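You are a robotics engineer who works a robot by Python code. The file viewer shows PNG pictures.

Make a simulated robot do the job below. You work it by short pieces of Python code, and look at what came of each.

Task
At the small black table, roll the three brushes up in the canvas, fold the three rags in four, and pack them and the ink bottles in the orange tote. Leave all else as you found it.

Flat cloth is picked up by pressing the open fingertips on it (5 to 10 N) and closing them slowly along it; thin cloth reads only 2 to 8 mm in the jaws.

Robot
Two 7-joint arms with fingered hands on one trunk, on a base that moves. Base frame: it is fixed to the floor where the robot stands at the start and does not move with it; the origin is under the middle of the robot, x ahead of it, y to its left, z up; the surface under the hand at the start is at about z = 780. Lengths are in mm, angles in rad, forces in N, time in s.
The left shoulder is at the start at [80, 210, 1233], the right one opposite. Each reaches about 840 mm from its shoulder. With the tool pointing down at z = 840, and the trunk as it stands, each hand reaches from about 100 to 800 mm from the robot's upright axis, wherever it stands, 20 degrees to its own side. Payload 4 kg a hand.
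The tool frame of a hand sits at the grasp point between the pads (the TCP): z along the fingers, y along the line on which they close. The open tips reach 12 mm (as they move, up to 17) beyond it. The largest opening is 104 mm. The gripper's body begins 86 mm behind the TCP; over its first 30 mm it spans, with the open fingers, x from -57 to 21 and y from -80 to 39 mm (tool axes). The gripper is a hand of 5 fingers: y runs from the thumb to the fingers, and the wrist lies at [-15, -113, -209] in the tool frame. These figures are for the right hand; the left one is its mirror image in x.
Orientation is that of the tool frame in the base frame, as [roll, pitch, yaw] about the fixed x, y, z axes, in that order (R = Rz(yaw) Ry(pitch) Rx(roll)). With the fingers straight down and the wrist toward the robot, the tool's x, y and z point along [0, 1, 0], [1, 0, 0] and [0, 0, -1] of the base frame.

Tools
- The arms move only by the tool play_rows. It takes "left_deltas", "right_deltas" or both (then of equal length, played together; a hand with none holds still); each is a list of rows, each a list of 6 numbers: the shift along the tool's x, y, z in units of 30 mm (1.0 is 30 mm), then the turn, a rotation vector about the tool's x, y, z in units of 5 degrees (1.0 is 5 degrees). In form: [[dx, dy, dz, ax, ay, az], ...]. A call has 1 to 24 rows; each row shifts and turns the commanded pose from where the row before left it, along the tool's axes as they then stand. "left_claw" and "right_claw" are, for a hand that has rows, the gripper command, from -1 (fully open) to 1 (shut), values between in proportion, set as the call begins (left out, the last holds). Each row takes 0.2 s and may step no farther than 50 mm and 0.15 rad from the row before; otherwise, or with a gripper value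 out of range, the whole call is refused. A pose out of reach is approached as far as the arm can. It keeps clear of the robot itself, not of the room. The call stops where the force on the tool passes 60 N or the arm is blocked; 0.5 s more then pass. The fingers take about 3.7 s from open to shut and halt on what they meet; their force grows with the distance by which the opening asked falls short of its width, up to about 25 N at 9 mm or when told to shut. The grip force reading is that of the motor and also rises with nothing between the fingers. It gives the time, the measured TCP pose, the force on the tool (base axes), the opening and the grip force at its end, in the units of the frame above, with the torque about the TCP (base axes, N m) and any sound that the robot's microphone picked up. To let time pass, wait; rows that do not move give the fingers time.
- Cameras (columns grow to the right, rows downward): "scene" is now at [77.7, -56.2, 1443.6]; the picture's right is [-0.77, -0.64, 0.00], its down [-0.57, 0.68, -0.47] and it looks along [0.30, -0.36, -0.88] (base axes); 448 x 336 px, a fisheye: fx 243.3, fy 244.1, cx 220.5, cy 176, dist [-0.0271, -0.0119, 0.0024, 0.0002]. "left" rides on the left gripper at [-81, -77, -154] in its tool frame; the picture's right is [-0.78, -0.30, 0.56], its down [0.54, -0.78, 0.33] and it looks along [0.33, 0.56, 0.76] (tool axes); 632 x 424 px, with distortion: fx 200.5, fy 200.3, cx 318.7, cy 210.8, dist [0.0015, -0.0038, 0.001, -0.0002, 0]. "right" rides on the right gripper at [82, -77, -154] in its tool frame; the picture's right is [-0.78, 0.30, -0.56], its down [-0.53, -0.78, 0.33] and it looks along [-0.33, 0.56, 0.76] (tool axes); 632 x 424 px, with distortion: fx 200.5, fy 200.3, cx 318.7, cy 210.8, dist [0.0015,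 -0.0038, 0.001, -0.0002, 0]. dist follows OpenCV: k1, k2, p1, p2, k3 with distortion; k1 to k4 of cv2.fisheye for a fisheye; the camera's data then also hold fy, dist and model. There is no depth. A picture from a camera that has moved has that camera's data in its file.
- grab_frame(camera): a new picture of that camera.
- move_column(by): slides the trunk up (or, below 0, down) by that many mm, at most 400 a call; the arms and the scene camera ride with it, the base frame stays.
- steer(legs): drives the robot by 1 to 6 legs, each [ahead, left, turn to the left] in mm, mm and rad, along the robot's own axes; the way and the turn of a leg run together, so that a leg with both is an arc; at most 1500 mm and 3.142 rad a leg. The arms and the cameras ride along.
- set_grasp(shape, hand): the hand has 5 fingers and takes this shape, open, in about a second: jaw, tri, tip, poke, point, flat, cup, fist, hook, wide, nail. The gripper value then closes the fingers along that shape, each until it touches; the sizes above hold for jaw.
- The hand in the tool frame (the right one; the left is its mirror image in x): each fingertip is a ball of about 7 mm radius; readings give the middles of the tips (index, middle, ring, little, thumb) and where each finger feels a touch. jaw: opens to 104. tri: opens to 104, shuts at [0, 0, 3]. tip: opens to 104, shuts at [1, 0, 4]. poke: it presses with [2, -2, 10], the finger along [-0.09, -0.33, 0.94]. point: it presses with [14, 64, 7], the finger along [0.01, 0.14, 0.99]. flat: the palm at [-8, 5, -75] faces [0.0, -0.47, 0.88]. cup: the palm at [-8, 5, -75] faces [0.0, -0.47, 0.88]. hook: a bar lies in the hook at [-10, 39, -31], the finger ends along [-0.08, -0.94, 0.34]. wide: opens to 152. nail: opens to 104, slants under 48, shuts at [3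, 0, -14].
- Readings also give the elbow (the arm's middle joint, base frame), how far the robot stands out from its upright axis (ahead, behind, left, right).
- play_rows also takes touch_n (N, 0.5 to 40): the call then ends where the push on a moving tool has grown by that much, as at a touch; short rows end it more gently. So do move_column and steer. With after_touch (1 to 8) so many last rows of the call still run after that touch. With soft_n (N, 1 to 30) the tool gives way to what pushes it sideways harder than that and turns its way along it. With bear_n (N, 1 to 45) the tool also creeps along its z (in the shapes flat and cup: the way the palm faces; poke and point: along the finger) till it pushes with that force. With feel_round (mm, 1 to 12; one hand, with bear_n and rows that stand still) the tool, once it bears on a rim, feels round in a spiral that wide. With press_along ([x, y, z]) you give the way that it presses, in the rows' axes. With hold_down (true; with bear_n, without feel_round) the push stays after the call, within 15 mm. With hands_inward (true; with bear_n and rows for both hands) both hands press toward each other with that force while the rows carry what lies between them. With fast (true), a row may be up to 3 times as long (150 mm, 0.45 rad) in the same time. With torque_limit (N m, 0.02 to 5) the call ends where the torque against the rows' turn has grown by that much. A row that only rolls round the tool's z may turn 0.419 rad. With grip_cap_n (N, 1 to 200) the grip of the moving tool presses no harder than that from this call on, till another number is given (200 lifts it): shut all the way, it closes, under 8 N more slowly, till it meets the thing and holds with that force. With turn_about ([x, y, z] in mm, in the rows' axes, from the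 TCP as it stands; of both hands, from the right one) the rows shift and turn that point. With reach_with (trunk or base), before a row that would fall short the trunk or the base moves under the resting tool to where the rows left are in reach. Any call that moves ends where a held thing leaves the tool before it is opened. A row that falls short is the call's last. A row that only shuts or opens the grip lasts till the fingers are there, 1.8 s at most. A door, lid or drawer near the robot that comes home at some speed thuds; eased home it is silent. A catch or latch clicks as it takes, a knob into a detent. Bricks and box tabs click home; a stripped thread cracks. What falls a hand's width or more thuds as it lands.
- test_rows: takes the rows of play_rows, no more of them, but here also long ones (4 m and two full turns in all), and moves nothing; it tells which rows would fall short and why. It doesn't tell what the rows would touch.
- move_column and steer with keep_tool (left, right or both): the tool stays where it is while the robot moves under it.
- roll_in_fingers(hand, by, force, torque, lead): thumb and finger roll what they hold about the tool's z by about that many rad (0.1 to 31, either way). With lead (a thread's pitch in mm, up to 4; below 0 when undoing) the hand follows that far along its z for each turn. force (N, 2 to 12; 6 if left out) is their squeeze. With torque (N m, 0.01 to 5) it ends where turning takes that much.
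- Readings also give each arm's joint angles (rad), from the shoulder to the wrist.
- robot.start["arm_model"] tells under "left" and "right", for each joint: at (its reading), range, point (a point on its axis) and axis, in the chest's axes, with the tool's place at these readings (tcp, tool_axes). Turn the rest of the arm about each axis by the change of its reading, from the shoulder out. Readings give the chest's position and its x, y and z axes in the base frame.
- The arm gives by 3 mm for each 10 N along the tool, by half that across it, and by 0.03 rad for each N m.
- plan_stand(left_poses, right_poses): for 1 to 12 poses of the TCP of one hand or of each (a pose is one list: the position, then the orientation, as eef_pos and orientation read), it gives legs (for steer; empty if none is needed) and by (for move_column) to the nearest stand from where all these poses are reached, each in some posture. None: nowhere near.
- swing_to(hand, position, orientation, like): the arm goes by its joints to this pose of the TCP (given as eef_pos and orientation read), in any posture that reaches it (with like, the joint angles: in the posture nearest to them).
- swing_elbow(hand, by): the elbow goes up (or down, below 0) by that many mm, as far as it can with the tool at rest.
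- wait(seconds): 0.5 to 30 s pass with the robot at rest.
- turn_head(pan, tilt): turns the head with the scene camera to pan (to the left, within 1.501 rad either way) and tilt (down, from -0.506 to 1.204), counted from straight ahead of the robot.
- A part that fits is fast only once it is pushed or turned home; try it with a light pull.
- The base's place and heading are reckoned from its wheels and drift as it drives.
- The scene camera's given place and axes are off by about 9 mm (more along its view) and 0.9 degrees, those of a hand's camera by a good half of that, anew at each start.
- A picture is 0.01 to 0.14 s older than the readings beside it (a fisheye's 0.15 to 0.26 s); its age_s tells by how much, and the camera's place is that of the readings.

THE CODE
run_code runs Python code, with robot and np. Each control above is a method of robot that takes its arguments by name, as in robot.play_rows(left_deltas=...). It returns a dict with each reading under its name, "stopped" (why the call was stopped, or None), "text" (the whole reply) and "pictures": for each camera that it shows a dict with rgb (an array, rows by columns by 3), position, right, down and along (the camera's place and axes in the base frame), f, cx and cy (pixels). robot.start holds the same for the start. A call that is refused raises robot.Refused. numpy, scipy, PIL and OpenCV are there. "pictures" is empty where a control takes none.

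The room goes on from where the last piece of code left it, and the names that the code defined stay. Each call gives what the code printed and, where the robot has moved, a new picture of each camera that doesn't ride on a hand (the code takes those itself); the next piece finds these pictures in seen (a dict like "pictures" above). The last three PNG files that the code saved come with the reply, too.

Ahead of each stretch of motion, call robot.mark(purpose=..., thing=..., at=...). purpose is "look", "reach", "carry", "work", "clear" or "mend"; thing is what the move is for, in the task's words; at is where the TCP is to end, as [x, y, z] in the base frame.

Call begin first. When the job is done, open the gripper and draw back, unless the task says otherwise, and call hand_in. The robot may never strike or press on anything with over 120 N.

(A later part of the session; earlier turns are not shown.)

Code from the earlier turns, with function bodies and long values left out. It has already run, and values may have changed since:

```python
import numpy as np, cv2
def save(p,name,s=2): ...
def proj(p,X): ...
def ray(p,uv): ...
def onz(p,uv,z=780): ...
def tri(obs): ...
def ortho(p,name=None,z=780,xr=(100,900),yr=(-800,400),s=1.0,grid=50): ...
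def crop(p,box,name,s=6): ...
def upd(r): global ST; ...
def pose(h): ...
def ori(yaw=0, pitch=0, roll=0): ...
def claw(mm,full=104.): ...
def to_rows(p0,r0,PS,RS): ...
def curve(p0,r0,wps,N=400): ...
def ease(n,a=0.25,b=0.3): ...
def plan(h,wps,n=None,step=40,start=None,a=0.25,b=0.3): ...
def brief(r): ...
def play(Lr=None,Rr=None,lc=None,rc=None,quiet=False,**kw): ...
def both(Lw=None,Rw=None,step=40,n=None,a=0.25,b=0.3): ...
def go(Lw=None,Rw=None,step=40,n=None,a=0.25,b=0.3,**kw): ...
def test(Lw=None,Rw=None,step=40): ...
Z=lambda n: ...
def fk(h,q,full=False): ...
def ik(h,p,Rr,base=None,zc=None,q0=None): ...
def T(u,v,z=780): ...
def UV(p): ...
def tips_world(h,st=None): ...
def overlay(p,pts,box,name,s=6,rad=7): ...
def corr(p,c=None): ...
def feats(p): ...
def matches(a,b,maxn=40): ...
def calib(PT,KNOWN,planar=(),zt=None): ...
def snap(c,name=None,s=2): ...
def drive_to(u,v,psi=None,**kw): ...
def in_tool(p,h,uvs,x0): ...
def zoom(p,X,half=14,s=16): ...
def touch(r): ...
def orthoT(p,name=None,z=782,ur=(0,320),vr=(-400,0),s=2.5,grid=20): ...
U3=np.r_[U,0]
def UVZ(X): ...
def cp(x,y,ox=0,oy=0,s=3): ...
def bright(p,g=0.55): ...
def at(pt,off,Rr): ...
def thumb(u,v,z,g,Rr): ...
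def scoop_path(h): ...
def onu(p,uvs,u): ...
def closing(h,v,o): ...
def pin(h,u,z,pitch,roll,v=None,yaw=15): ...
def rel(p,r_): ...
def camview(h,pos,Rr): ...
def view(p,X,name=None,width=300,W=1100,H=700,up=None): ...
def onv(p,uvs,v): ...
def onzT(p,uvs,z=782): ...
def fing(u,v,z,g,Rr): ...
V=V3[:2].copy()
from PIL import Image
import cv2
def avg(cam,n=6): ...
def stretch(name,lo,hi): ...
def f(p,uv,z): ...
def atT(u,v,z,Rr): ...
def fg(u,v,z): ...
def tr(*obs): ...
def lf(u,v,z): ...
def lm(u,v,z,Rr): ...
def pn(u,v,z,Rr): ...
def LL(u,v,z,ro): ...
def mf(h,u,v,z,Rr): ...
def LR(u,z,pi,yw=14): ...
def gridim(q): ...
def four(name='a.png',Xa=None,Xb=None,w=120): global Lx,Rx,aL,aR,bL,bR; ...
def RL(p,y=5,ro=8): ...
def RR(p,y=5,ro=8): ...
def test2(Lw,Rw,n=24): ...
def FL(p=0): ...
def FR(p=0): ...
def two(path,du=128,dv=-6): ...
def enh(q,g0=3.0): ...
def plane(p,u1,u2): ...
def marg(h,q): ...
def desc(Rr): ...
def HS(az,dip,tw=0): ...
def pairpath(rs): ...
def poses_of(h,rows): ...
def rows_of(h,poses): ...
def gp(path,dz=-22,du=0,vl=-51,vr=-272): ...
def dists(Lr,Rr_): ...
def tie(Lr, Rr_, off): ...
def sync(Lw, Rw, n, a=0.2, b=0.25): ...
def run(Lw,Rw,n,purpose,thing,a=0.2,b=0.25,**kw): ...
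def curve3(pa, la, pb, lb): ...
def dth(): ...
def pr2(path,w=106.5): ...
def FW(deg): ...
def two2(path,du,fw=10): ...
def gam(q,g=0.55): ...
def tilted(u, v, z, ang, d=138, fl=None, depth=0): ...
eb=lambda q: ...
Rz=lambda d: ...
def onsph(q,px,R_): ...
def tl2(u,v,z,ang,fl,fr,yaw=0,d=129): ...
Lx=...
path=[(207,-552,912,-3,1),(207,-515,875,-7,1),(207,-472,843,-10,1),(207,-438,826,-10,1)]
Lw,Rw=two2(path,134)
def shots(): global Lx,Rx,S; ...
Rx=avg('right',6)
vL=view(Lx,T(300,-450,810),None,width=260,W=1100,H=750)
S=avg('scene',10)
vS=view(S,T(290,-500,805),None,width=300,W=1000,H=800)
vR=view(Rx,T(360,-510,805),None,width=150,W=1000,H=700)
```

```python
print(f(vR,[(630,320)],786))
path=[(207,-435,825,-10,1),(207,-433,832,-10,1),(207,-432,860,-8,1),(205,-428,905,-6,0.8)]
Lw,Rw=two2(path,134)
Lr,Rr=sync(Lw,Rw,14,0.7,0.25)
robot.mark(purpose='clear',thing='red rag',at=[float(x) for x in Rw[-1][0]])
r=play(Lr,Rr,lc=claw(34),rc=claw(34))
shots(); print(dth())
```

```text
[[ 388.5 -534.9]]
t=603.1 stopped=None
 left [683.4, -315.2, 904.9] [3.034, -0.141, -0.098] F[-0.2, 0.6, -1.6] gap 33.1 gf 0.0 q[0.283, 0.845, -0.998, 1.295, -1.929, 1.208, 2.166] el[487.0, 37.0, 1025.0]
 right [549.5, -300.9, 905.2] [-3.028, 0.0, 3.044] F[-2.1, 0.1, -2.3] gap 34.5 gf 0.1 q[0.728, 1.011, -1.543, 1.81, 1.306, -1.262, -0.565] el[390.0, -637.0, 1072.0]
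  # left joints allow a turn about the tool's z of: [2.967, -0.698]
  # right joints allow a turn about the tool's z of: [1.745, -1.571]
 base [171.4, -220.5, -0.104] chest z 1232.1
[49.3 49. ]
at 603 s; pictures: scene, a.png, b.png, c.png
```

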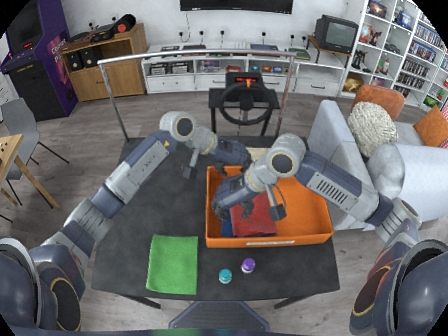

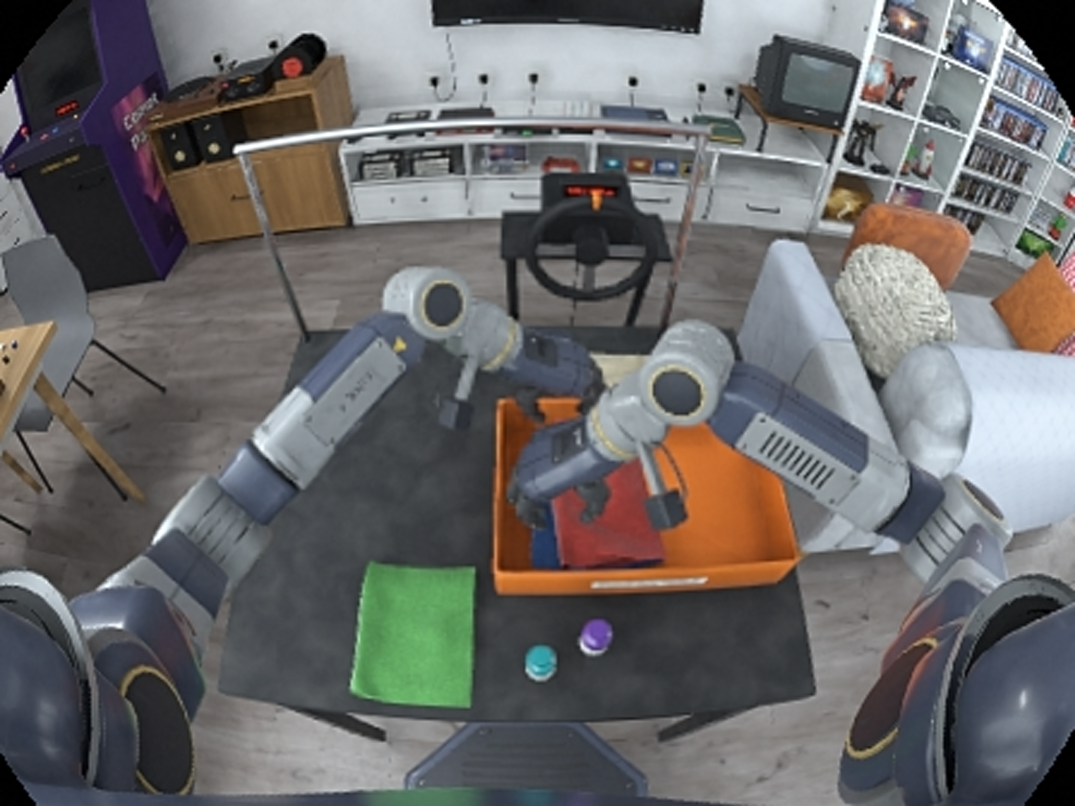

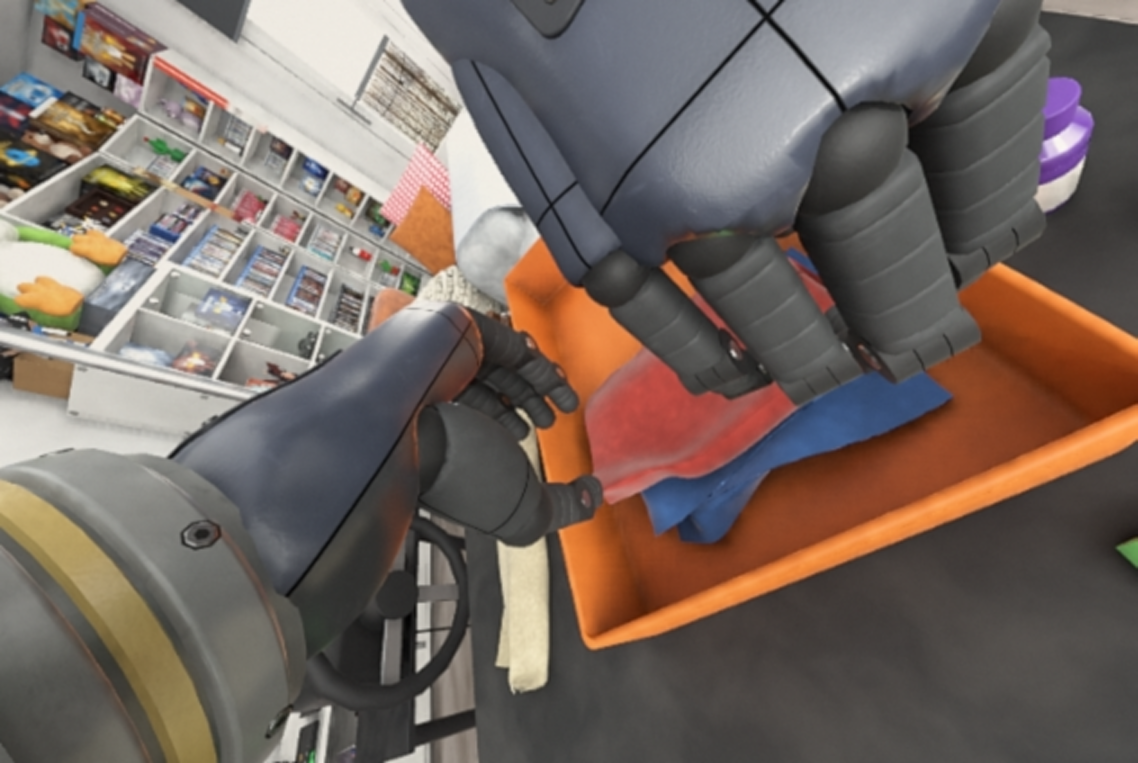

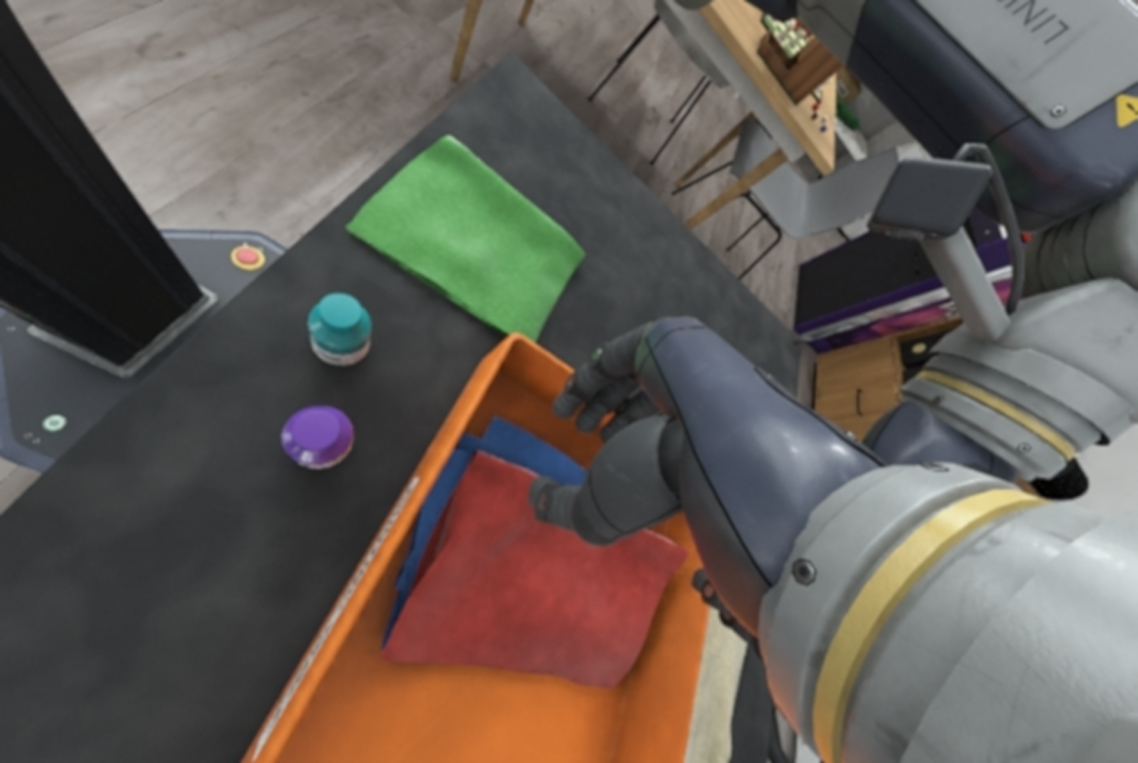

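```python
path=[(160,-370,915,-6,0.4),(80,-270,895,-6,0.1),(42,-208,862,-6,0),(38,-200,842,-6,0)]
Lw,Rw=two2(path,131)
Lw=[(p-np.r_[V,0]*d,R_) for (p,R_),d in zip(Lw,(1,2,4,4))]
ok=test2(Lw,Rw)
Lw2,Rw2=two2(path+[(38,-200,792,-6,0)],131); ok2=test2(Lw2,Rw2)
if ok and ok2:
    r=run(Lw,Rw,14,'reach','green rag',lc=claw(38),rc=claw(42))
    shots()
```

```text
every row is in reach
every row is in reach
t=607.0 stopped=None
 left [535.9, -74.8, 842.5] [3.037, 0.003, -0.096] F[0.9, 1.2, 1.0] gap 37.1 gf 0.0 q[1.456, 0.332, -1.326, 1.752, -2.037, 1.789, 1.709] el[277.0, 76.0, 947.0]
 right [408.0, -56.6, 842.2] [-3.04, -0.002, 3.035] F[0.3, 1.5, 0.9] gap 40.6 gf 0.0 q[-0.15, 0.824, -1.55, 1.651, 0.71, -1.107, 0.223] el[454.0, -446.0, 1028.0]
  # left joints allow a turn about the tool's z of: [3.316, -1.222]
  # right joints allow a turn about the tool's z of: [1.396, -1.571]
 base [171.4, -220.5, -0.104] chest z 1232.0
at 607 s; pictures: scene, a.png, b.png, c.png
```

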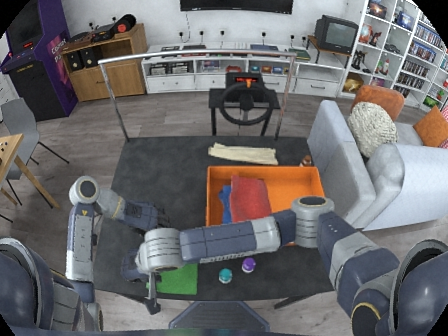

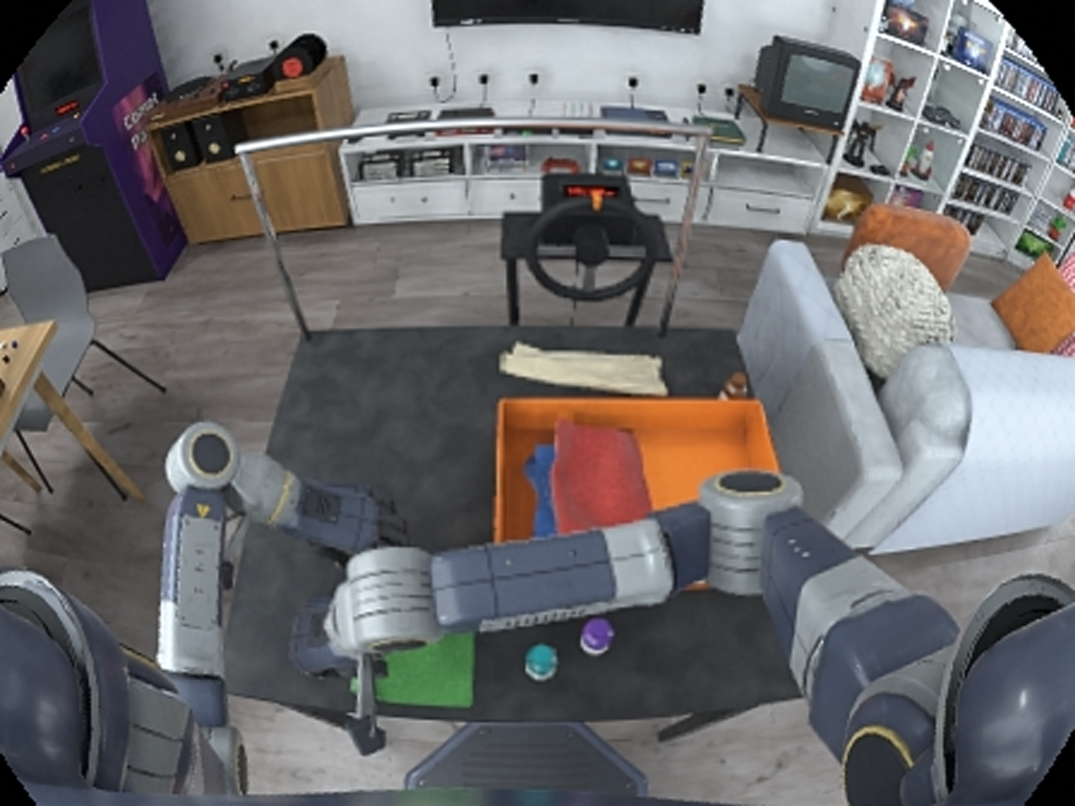

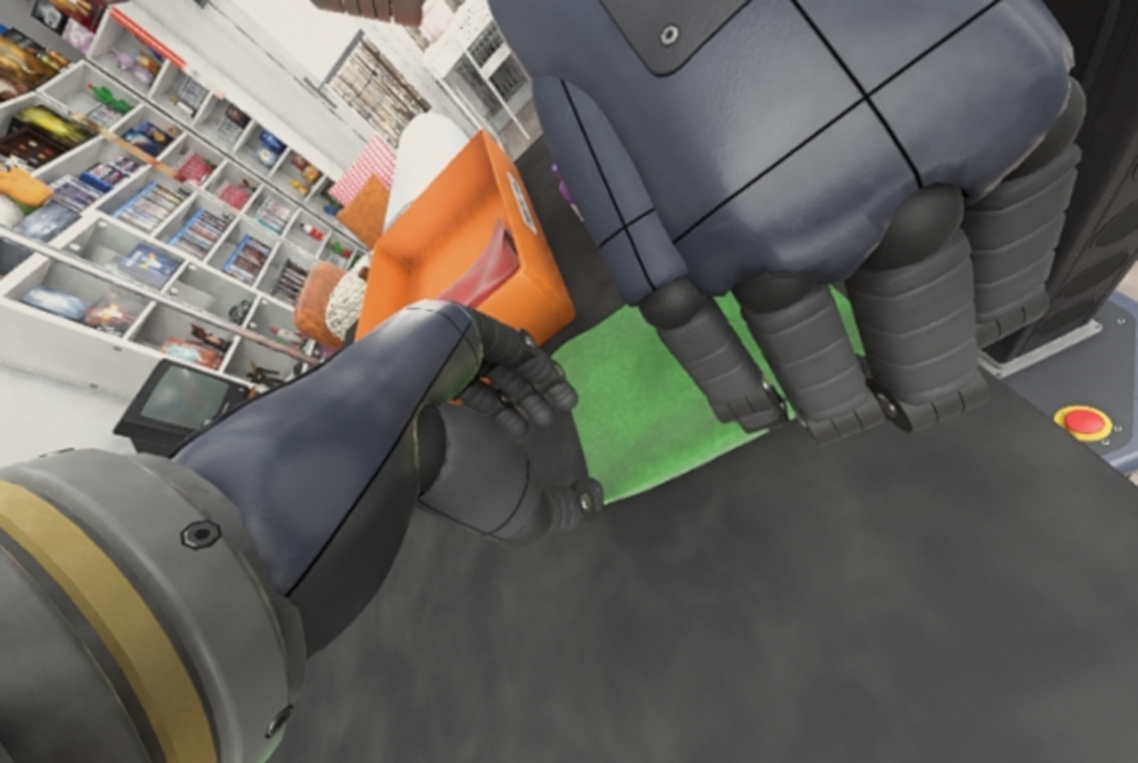

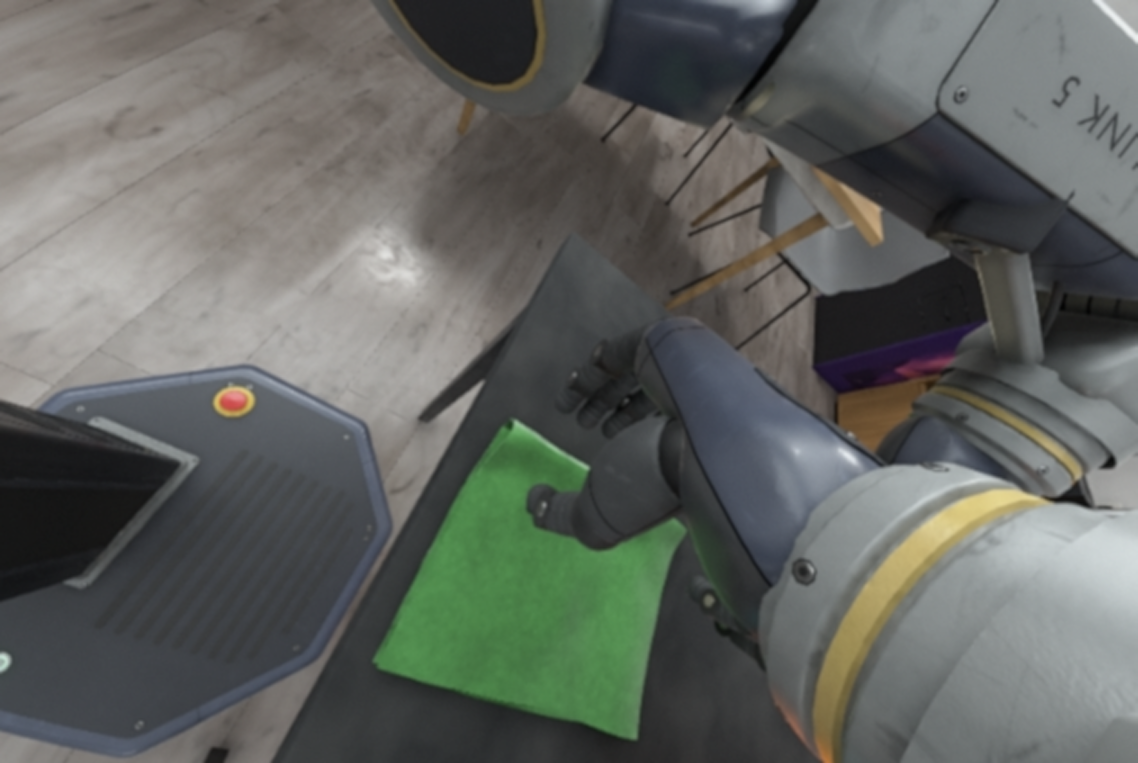

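```python
orthoT(gam(Rx,0.7),'a.png',z=792,ur=(-10,220),vr=(-340,-140),s=4,grid=10)
orthoT(gam(Lx,0.7),'b.png',z=792,ur=(-10,220),vr=(-340,-140),s=4,grid=10)
vR=view(Rx,T(30,-195,792),None,width=100,W=1000,H=700); Image.fromarray(gridim(gam(vR,0.7))).save('c.png')
print({h:np.round([UVZ(x) for x in tips_world(h)],0).tolist() for h in ('left','right')})
print(UVZ(Rx['position']),UVZ(Lx['position']))
```

```text
{'left': [[163.0, -230.0, 841.0], [179.0, -230.0, 841.0], [197.0, -229.0, 845.0], [212.0, -230.0, 857.0], [168.0, -177.0, 837.0]], 'right': [[33.0, -171.0, 835.0], [51.0, -172.0, 835.0], [68.0, -171.0, 839.0], [82.0, -166.0, 852.0], [40.0, -228.0, 842.0]]}
[ -39.1 -257.4 1010.6] [  88.7 -113.1  985.2]
at 607 s; pictures: a.png, b.png, c.png
```

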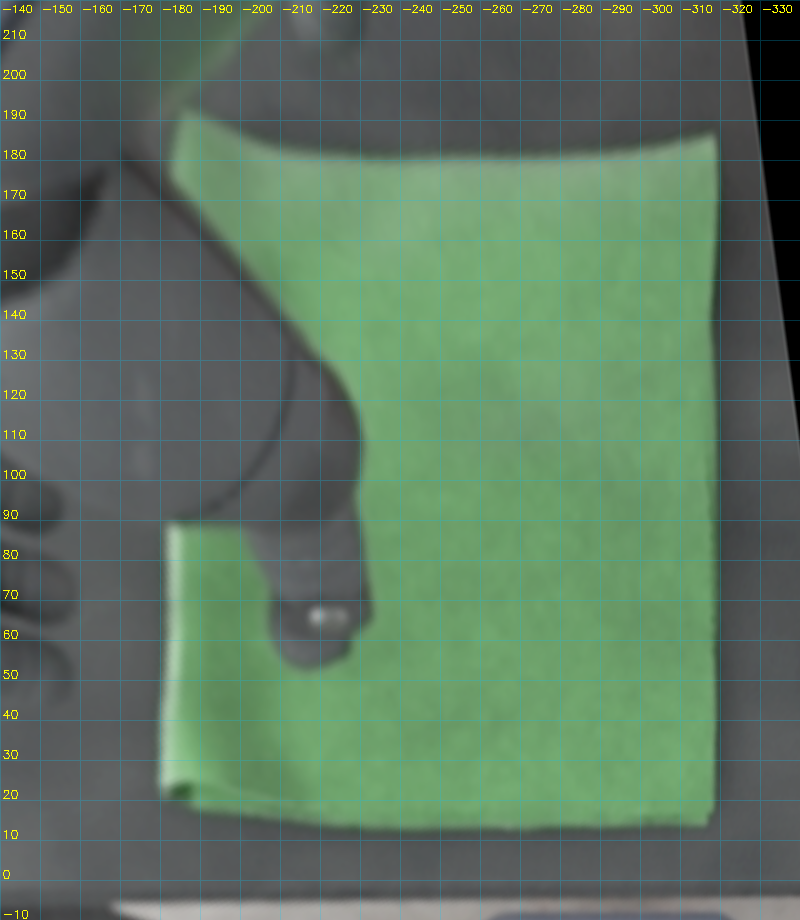

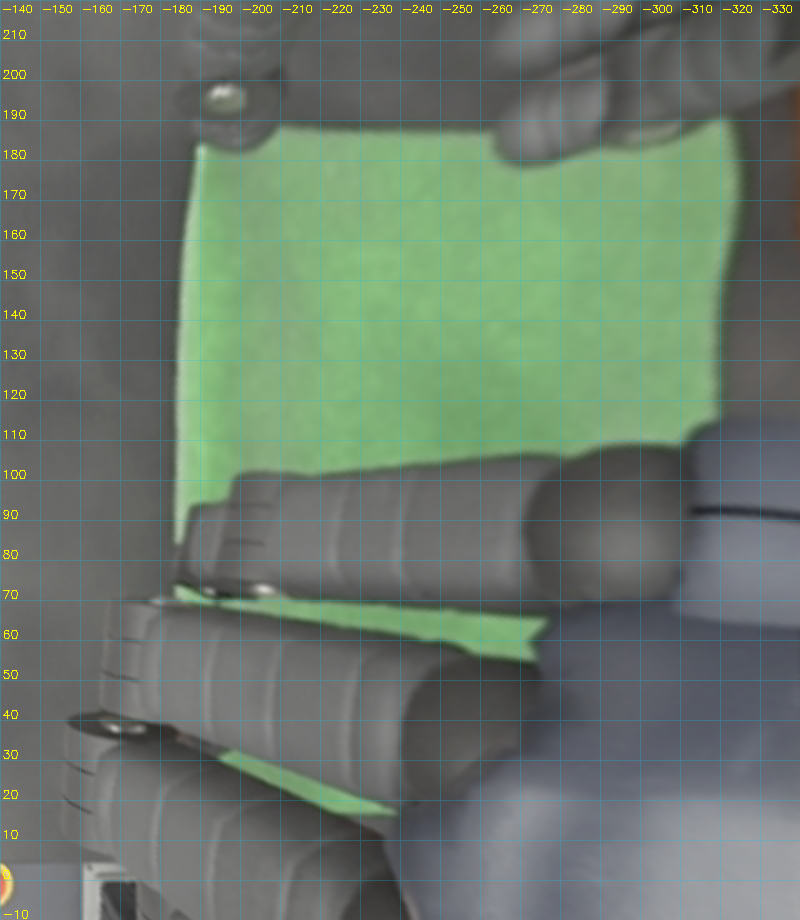

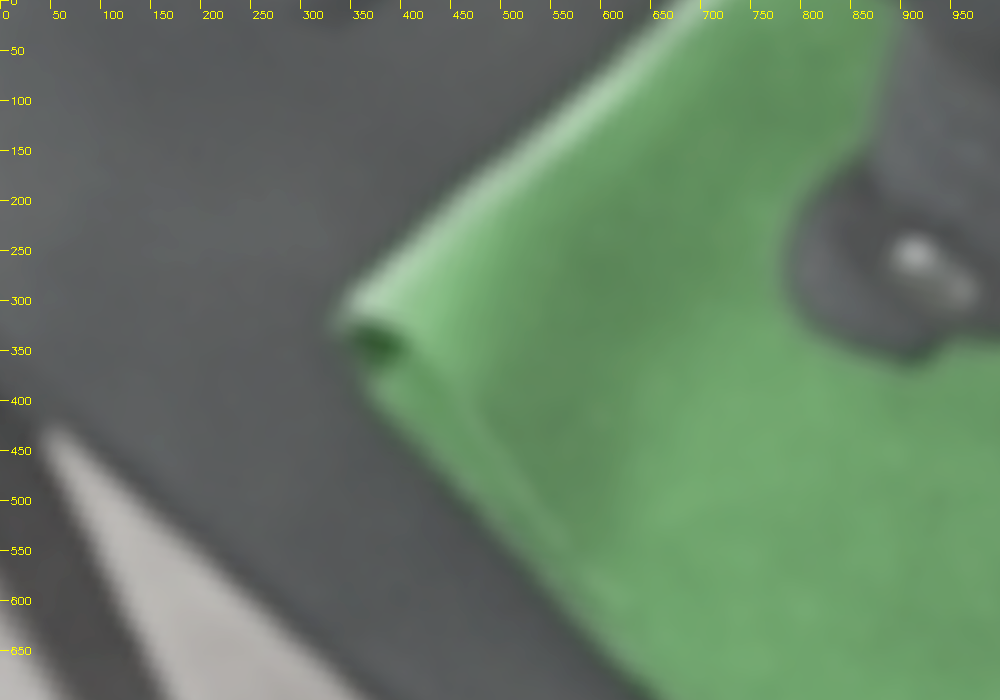

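```python
Lw=[(T(168,-203,797),FL(-6))]; Rw=[(T(37,-201,797),FR(-6))]
r=run(Lw,Rw,7,'reach','green rag',quiet=True)
r=play(Z(5),Z(5),bear_n=6)
print({h:np.round([UVZ(x) for x in tips_world(h)],0).tolist() for h in ('left','right')})
four('a.png')
```

```text
t=610.0 stopped=None
 left [535.1, -73.8, 795.1] [3.042, 0.003, -0.103] F[0.2, 2.2, 6.0] gap 38.0 gf 0.1 q[1.534, 0.269, -1.401, 1.632, -2.126, 1.728, 1.56] el[267.0, 59.0, 942.0]
 right [404.9, -58.6, 794.4] [-3.046, 0.002, 3.042] F[0.3, 0.8, 6.3] gap 42.1 gf 0.0 q[-0.122, 0.749, -1.628, 1.56, 0.648, -0.983, 0.187] el[439.0, -452.0, 1013.0]
  # left_mean force: [-0.2, 2.06, 4.74]
  # left_touch: [-, -, -, -, [-3.2, -30.2, 12.4]]
  # right_mean force: [0.18, 0.28, 4.4]
  # right_touch: [[10.3, 29.2, 12.5], -, -, -, -]
  # left joints allow a turn about the tool's z of: [3.316, -1.222]
  # right joints allow a turn about the tool's z of: [1.571, -1.571]
 base [171.4, -220.5, -0.104] chest z 1232.1
{'left': [[162.0, -229.0, 794.0], [178.0, -229.0, 794.0], [196.0, -228.0, 797.0], [211.0, -230.0, 810.0], [167.0, -176.0, 790.0]], 'right': [[30.0, -174.0, 788.0], [47.0, -174.0, 787.0], [65.0, -173.0, 792.0], [79.0, -168.0, 804.0], [37.0, -230.0, 794.0]]}
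at 610 s; pictures: scene, a.png
```

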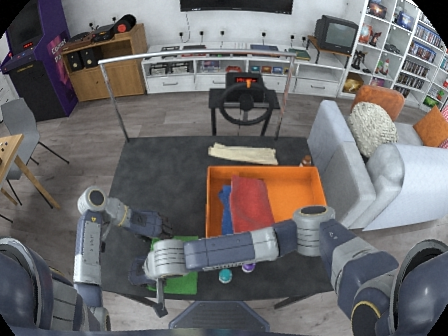

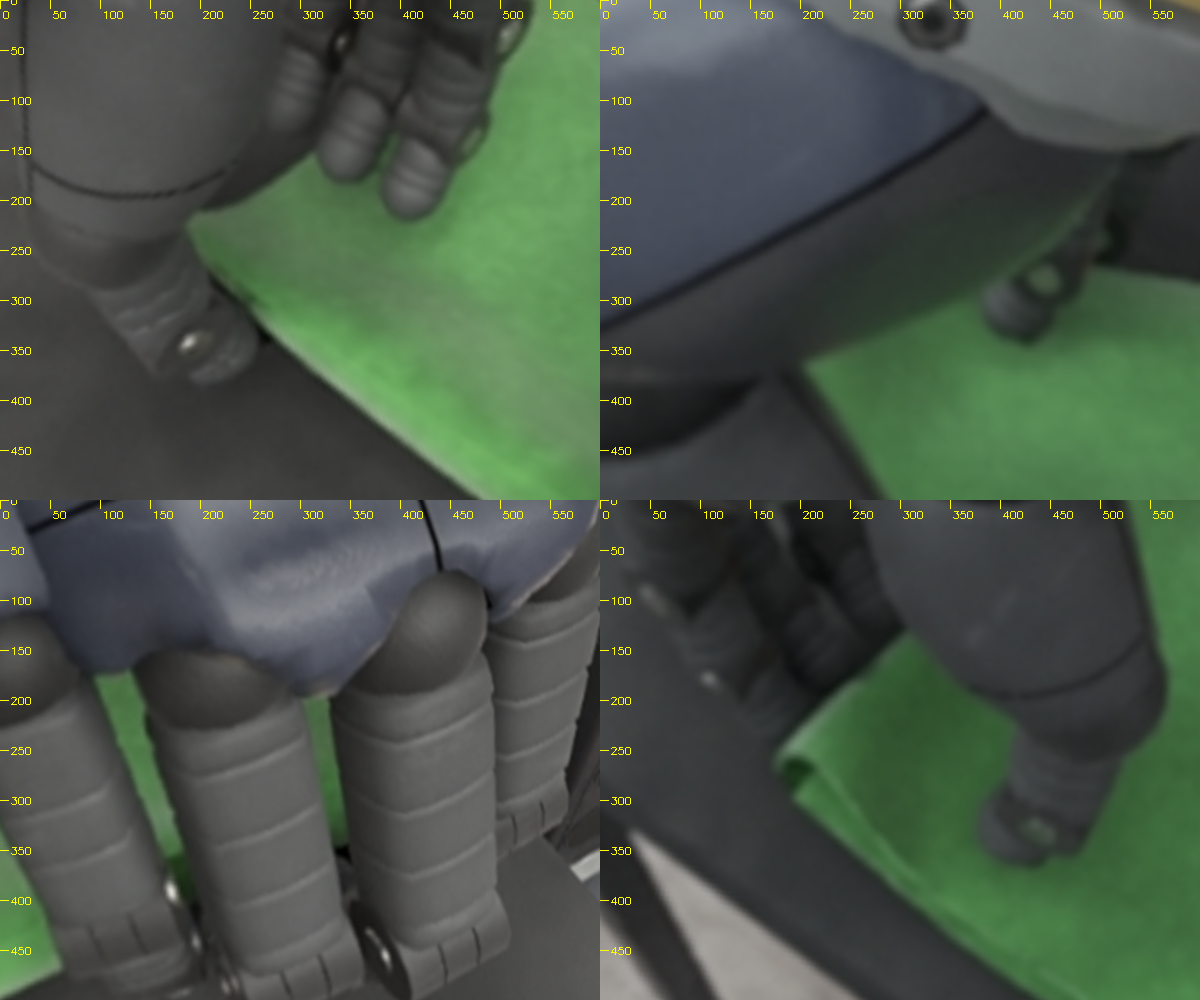

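```python
robot.mark(purpose='work',thing='green rag',at=[float(x) for x in pose('right')[0]])
def rotrow(h,rotw):
    rv=pose(h)[1].inv().apply(rotw); return [0,0,0]+[float(x) for x in np.degrees(rv)/5]
Lr=[rotrow('left',U3*np.radians(3))]+Z(9); Rr=[rotrow('right',U3*np.radians(3))]+Z(9)
r=play(Lr,Rr,lc=1,rc=1,bear_n=6,grip_cap_n=14)
print(dth(),{h:np.round([UVZ(x) for x in tips_world(h)],0).tolist() for h in ('left','right')})
four('a.png')
```

```text
t=612.5 stopped=None
 left [534.7, -73.9, 794.4] [3.082, 0.003, -0.103] F[-0.8, 1.4, 8.1] gap 4.0 gf 14.3 q[1.539, 0.262, -1.424, 1.658, -2.171, 1.723, 1.583] el[267.0, 58.0, 942.0]
 right [405.9, -58.8, 794.2] [-3.091, 0.01, 3.043] F[0.8, 1.9, 6.5] gap 0.4 gf 14.1 q[-0.072, 0.723, -1.655, 1.583, 0.611, -0.939, 0.175] el[433.0, -462.0, 1008.0]
  # left_mean force: [-0.23, 0.41, 6.11]
  # right_mean force: [-1.24, 0.73, 6.02]
  # left joints allow a turn about the tool's z of: [3.316, -1.222]
  # right joints allow a turn about the tool's z of: [1.571, -1.571]
 base [171.4, -220.4, -0.104] chest z 1232.1
[19.3 17.9] {'left': [[161.0, -210.0, 793.0], [178.0, -211.0, 792.0], [195.0, -206.0, 794.0], [210.0, -207.0, 806.0], [165.0, -191.0, 791.0]], 'right': [[32.0, -200.0, 792.0], [48.0, -200.0, 791.0], [66.0, -202.0, 793.0], [80.0, -198.0, 807.0], [38.0, -217.0, 791.0]]}
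at 613 s; pictures: scene, a.png
```

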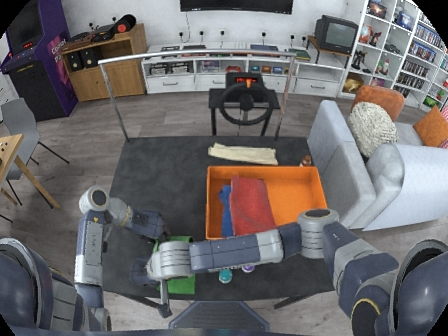

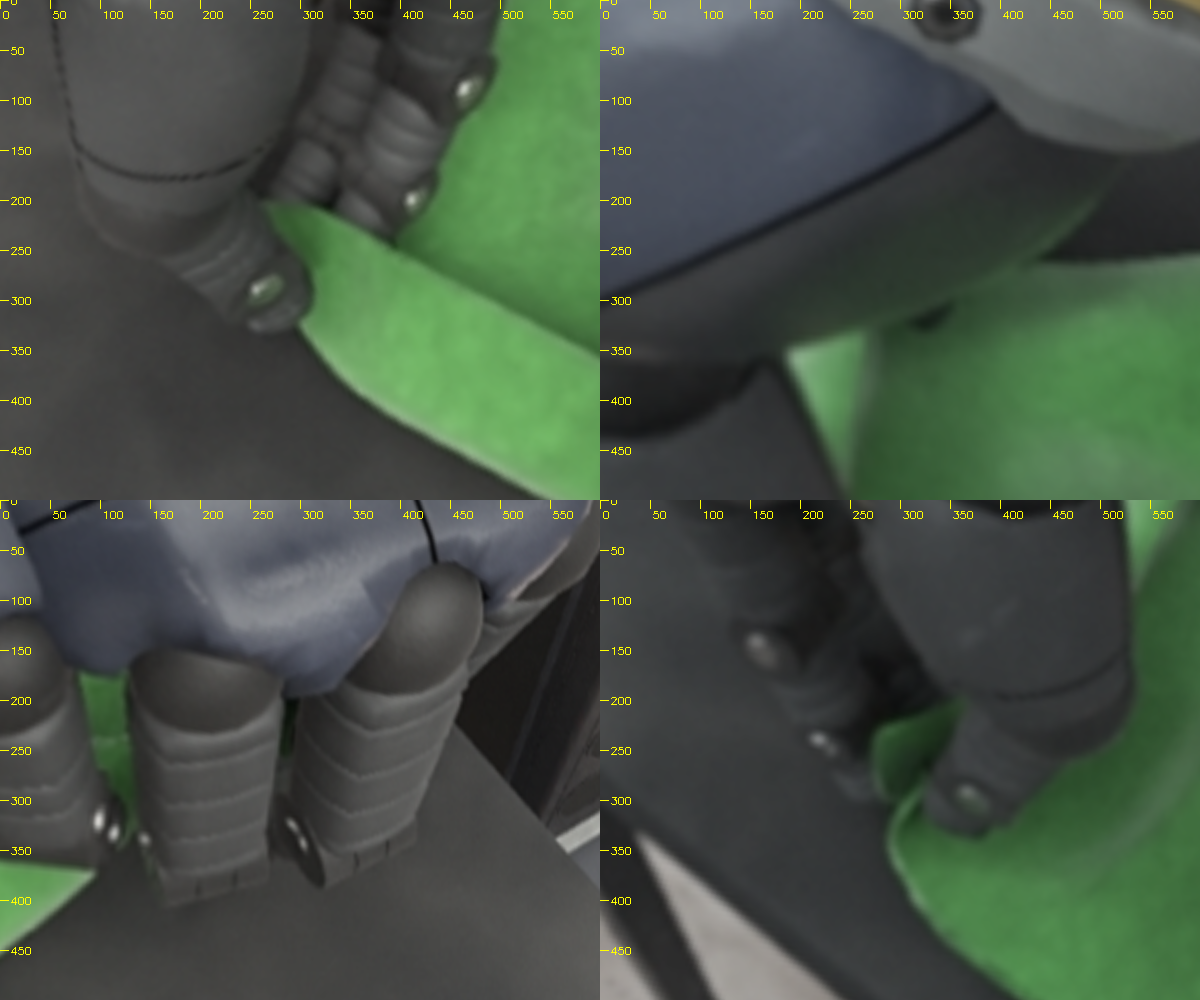

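```python
path=[(38,-208,825,-3),(42,-228,880,-2),(62,-245,940,0),(110,-255,990,0)]
Lw,Rw=two(path,du=130,dv=0)
r=run(Lw,Rw,16,'carry','green rag')
shots(); print(dth())
```

```text
t=616.3 stopped=None
 left [601.8, -134.8, 988.1] [3.142, -0.003, -0.098] F[-1.9, 0.5, 0.8] gap 0.0 gf 13.8 q[0.784, 0.843, -0.972, 1.768, -1.763, 1.751, 2.306] el[434.0, 131.0, 1024.0]
 right [473.2, -120.1, 987.8] [-3.135, -0.007, 3.042] F[-2.3, 0.0, -1.9] gap 0.0 gf 13.8 q[0.113, 1.063, -1.319, 1.897, 1.103, -1.302, 0.063] el[483.0, -511.0, 1082.0]
  # left joints allow a turn about the tool's z of: [3.316, -1.047]
  # right joints allow a turn about the tool's z of: [2.618, -1.571]
 base [171.4, -220.5, -0.104] chest z 1232.4
[16.2 16.4]
at 618 s; pictures: scene, a.png, b.png, c.png
```

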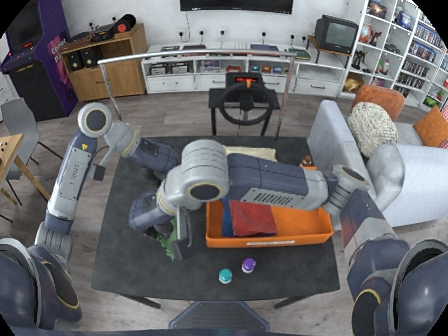

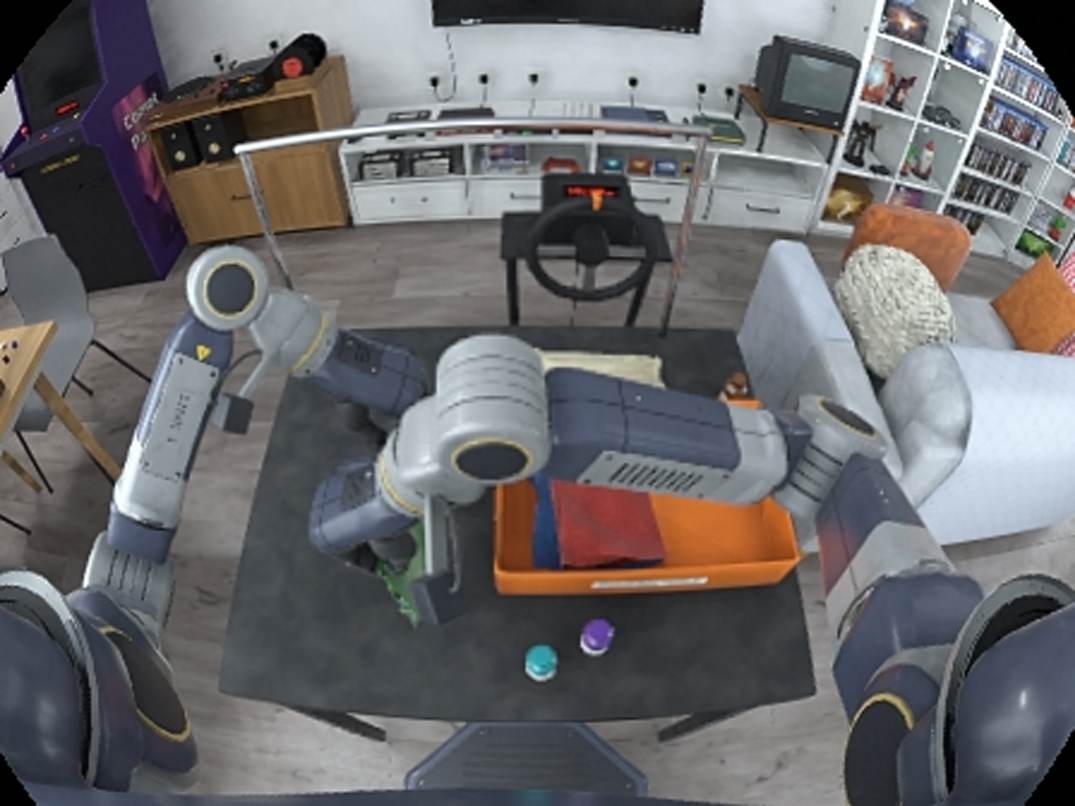

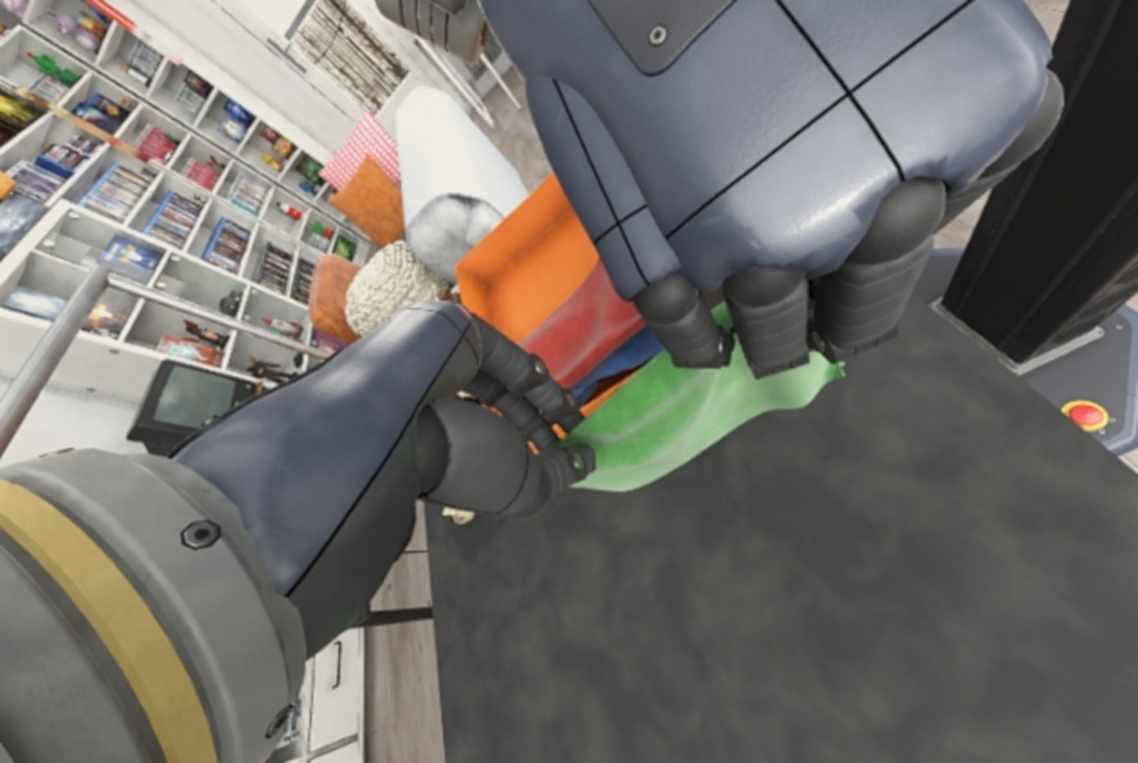

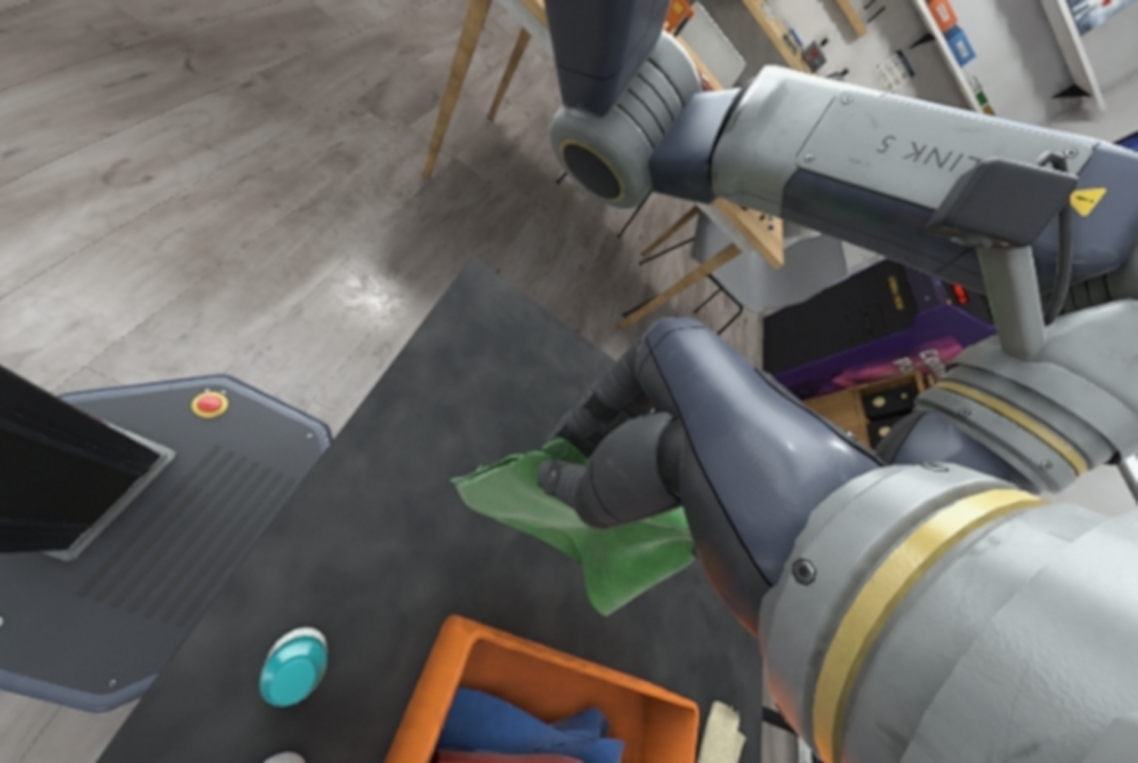

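```python
for z in (860,880,900):
    print(z,f(Rx,[(605/1.8,612/1.8),(452/1.8,480/1.8),(575/1.8,555/1.8)],z),f(Lx,[(628/1.8,490/1.8),(843/1.8,372/1.8),(760/1.8,410/1.8)],z))
print(tr((Rx,(452/1.8,480/1.8)),(Lx,(843/1.8,374/1.8))))
vR=view(Rx,T(160,-260,920),None,width=260,W=1000,H=750); Image.fromarray(gridim(gam(vR,0.7))).save('a.png')
vL=view(Lx,T(170,-255,920),None,width=260,W=1000,H=750); Image.fromarray(gridim(gam(vL,0.9))).save('b.png')
vS=view(S,T(130,-255,920),None,width=260,W=1000,H=750); Image.fromarray(gridim(gam(vS,0.7))).save('c.png')
```

```text
860 [[ 263.8 -306.4]
 [  93.  -265.6]
 [ 218.6 -275.7]] [[ 269.1 -259.8]
 [  96.3 -262.2]
 [ 151.8 -266.1]]
880 [[ 247.9 -308. ]
 [  88.9 -270.1]
 [ 205.8 -279.4]] [[ 261.2 -254.2]
 [ 100.7 -256.4]
 [ 152.3 -260. ]]
900 [[ 232.  -309.7]
 [  84.7 -274.5]
 [ 193.  -283.2]] [[ 253.3 -248.7]
 [ 105.2 -250.6]
 [ 152.8 -254. ]]
(array([  95. , -263.6,  850.8]), ([0.1, 0.1],))
at 618 s; pictures: a.png, b.png, c.png
```

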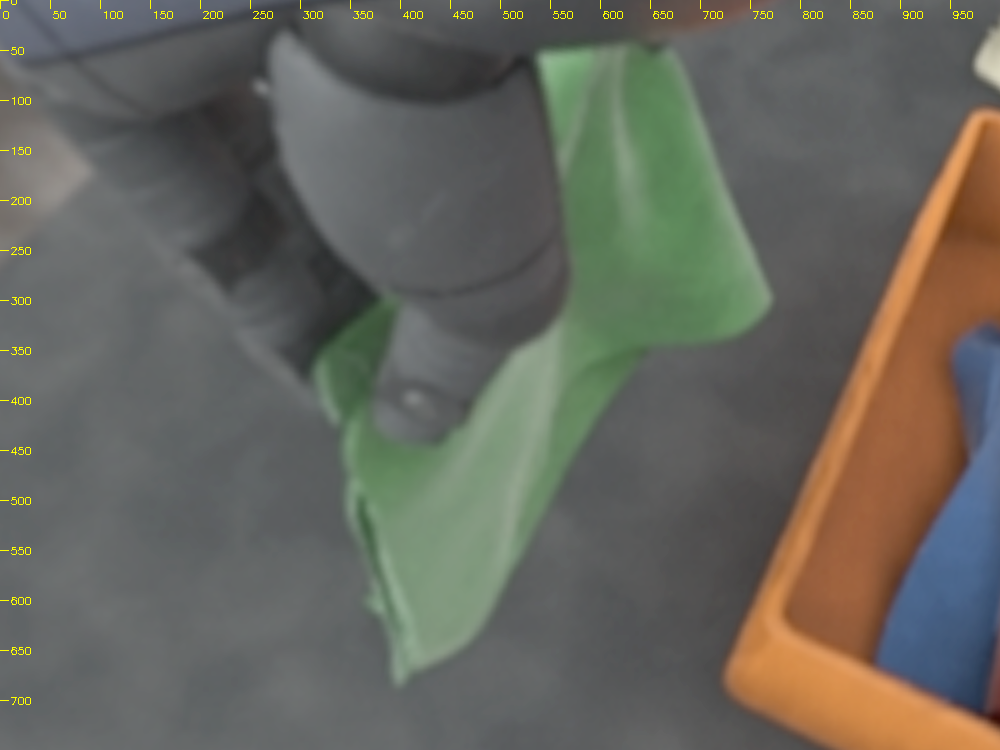

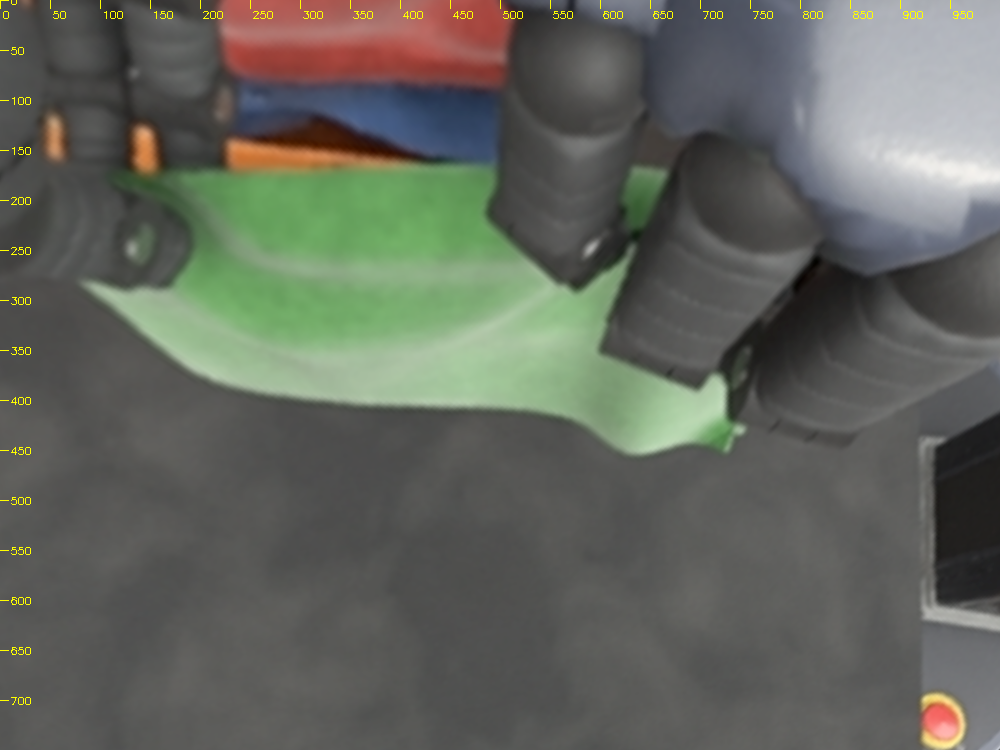

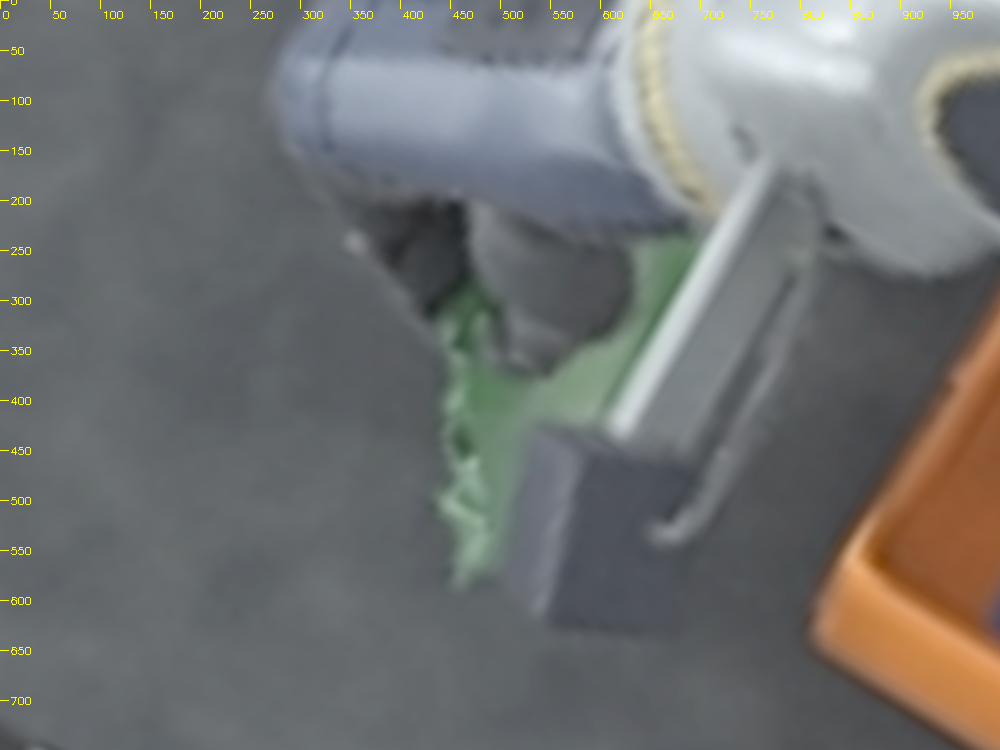

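```python
path=[(165,-310,1018,0,0.3),(203,-430,1020,0,0.7),(211,-535,1000,0,1),(211,-560,968,0,1)]
Lw,Rw=two2(path,130)
ok=test2(Lw,Rw)
land=[(211,-543,935,-3,1),(211,-503,895,-7,1),(211,-458,860,-10,1),(211,-420,843,-10,1)]
Lw2,Rw2=two2(path+land,130)
ok2=test2(Lw2,Rw2); print(ok,ok2)
if ok and ok2:
    r=run(Lw,Rw,16,'carry','green rag')
    shots(); print(dth())
```

```text
every row is in reach
every row is in reach
True True
t=621.9 stopped=None
 left [671.4, -446.7, 965.9] [-3.138, -0.173, -0.105] F[1.0, -0.2, -0.2] gap 0.0 gf 13.8 q[-0.133, 1.147, -1.021, 1.063, -1.995, 1.164, 2.487] el[542.0, -65.0, 1100.0]
 right [542.2, -433.6, 966.1] [3.138, 0.0, 3.044] F[-2.2, -0.3, 0.1] gap 0.0 gf 13.9 q[1.108, 0.915, -1.243, 1.834, 1.527, -1.639, -0.953] el[298.0, -662.0, 1044.0]
  # left joints allow a turn about the tool's z of: [0.873, -0.349]
  # right joints allow a turn about the tool's z of: [1.92, -1.396]
 base [171.4, -220.5, -0.104] chest z 1232.7
[16.2 15.8]
at 623 s; pictures: scene, a.png, b.png, c.png
```

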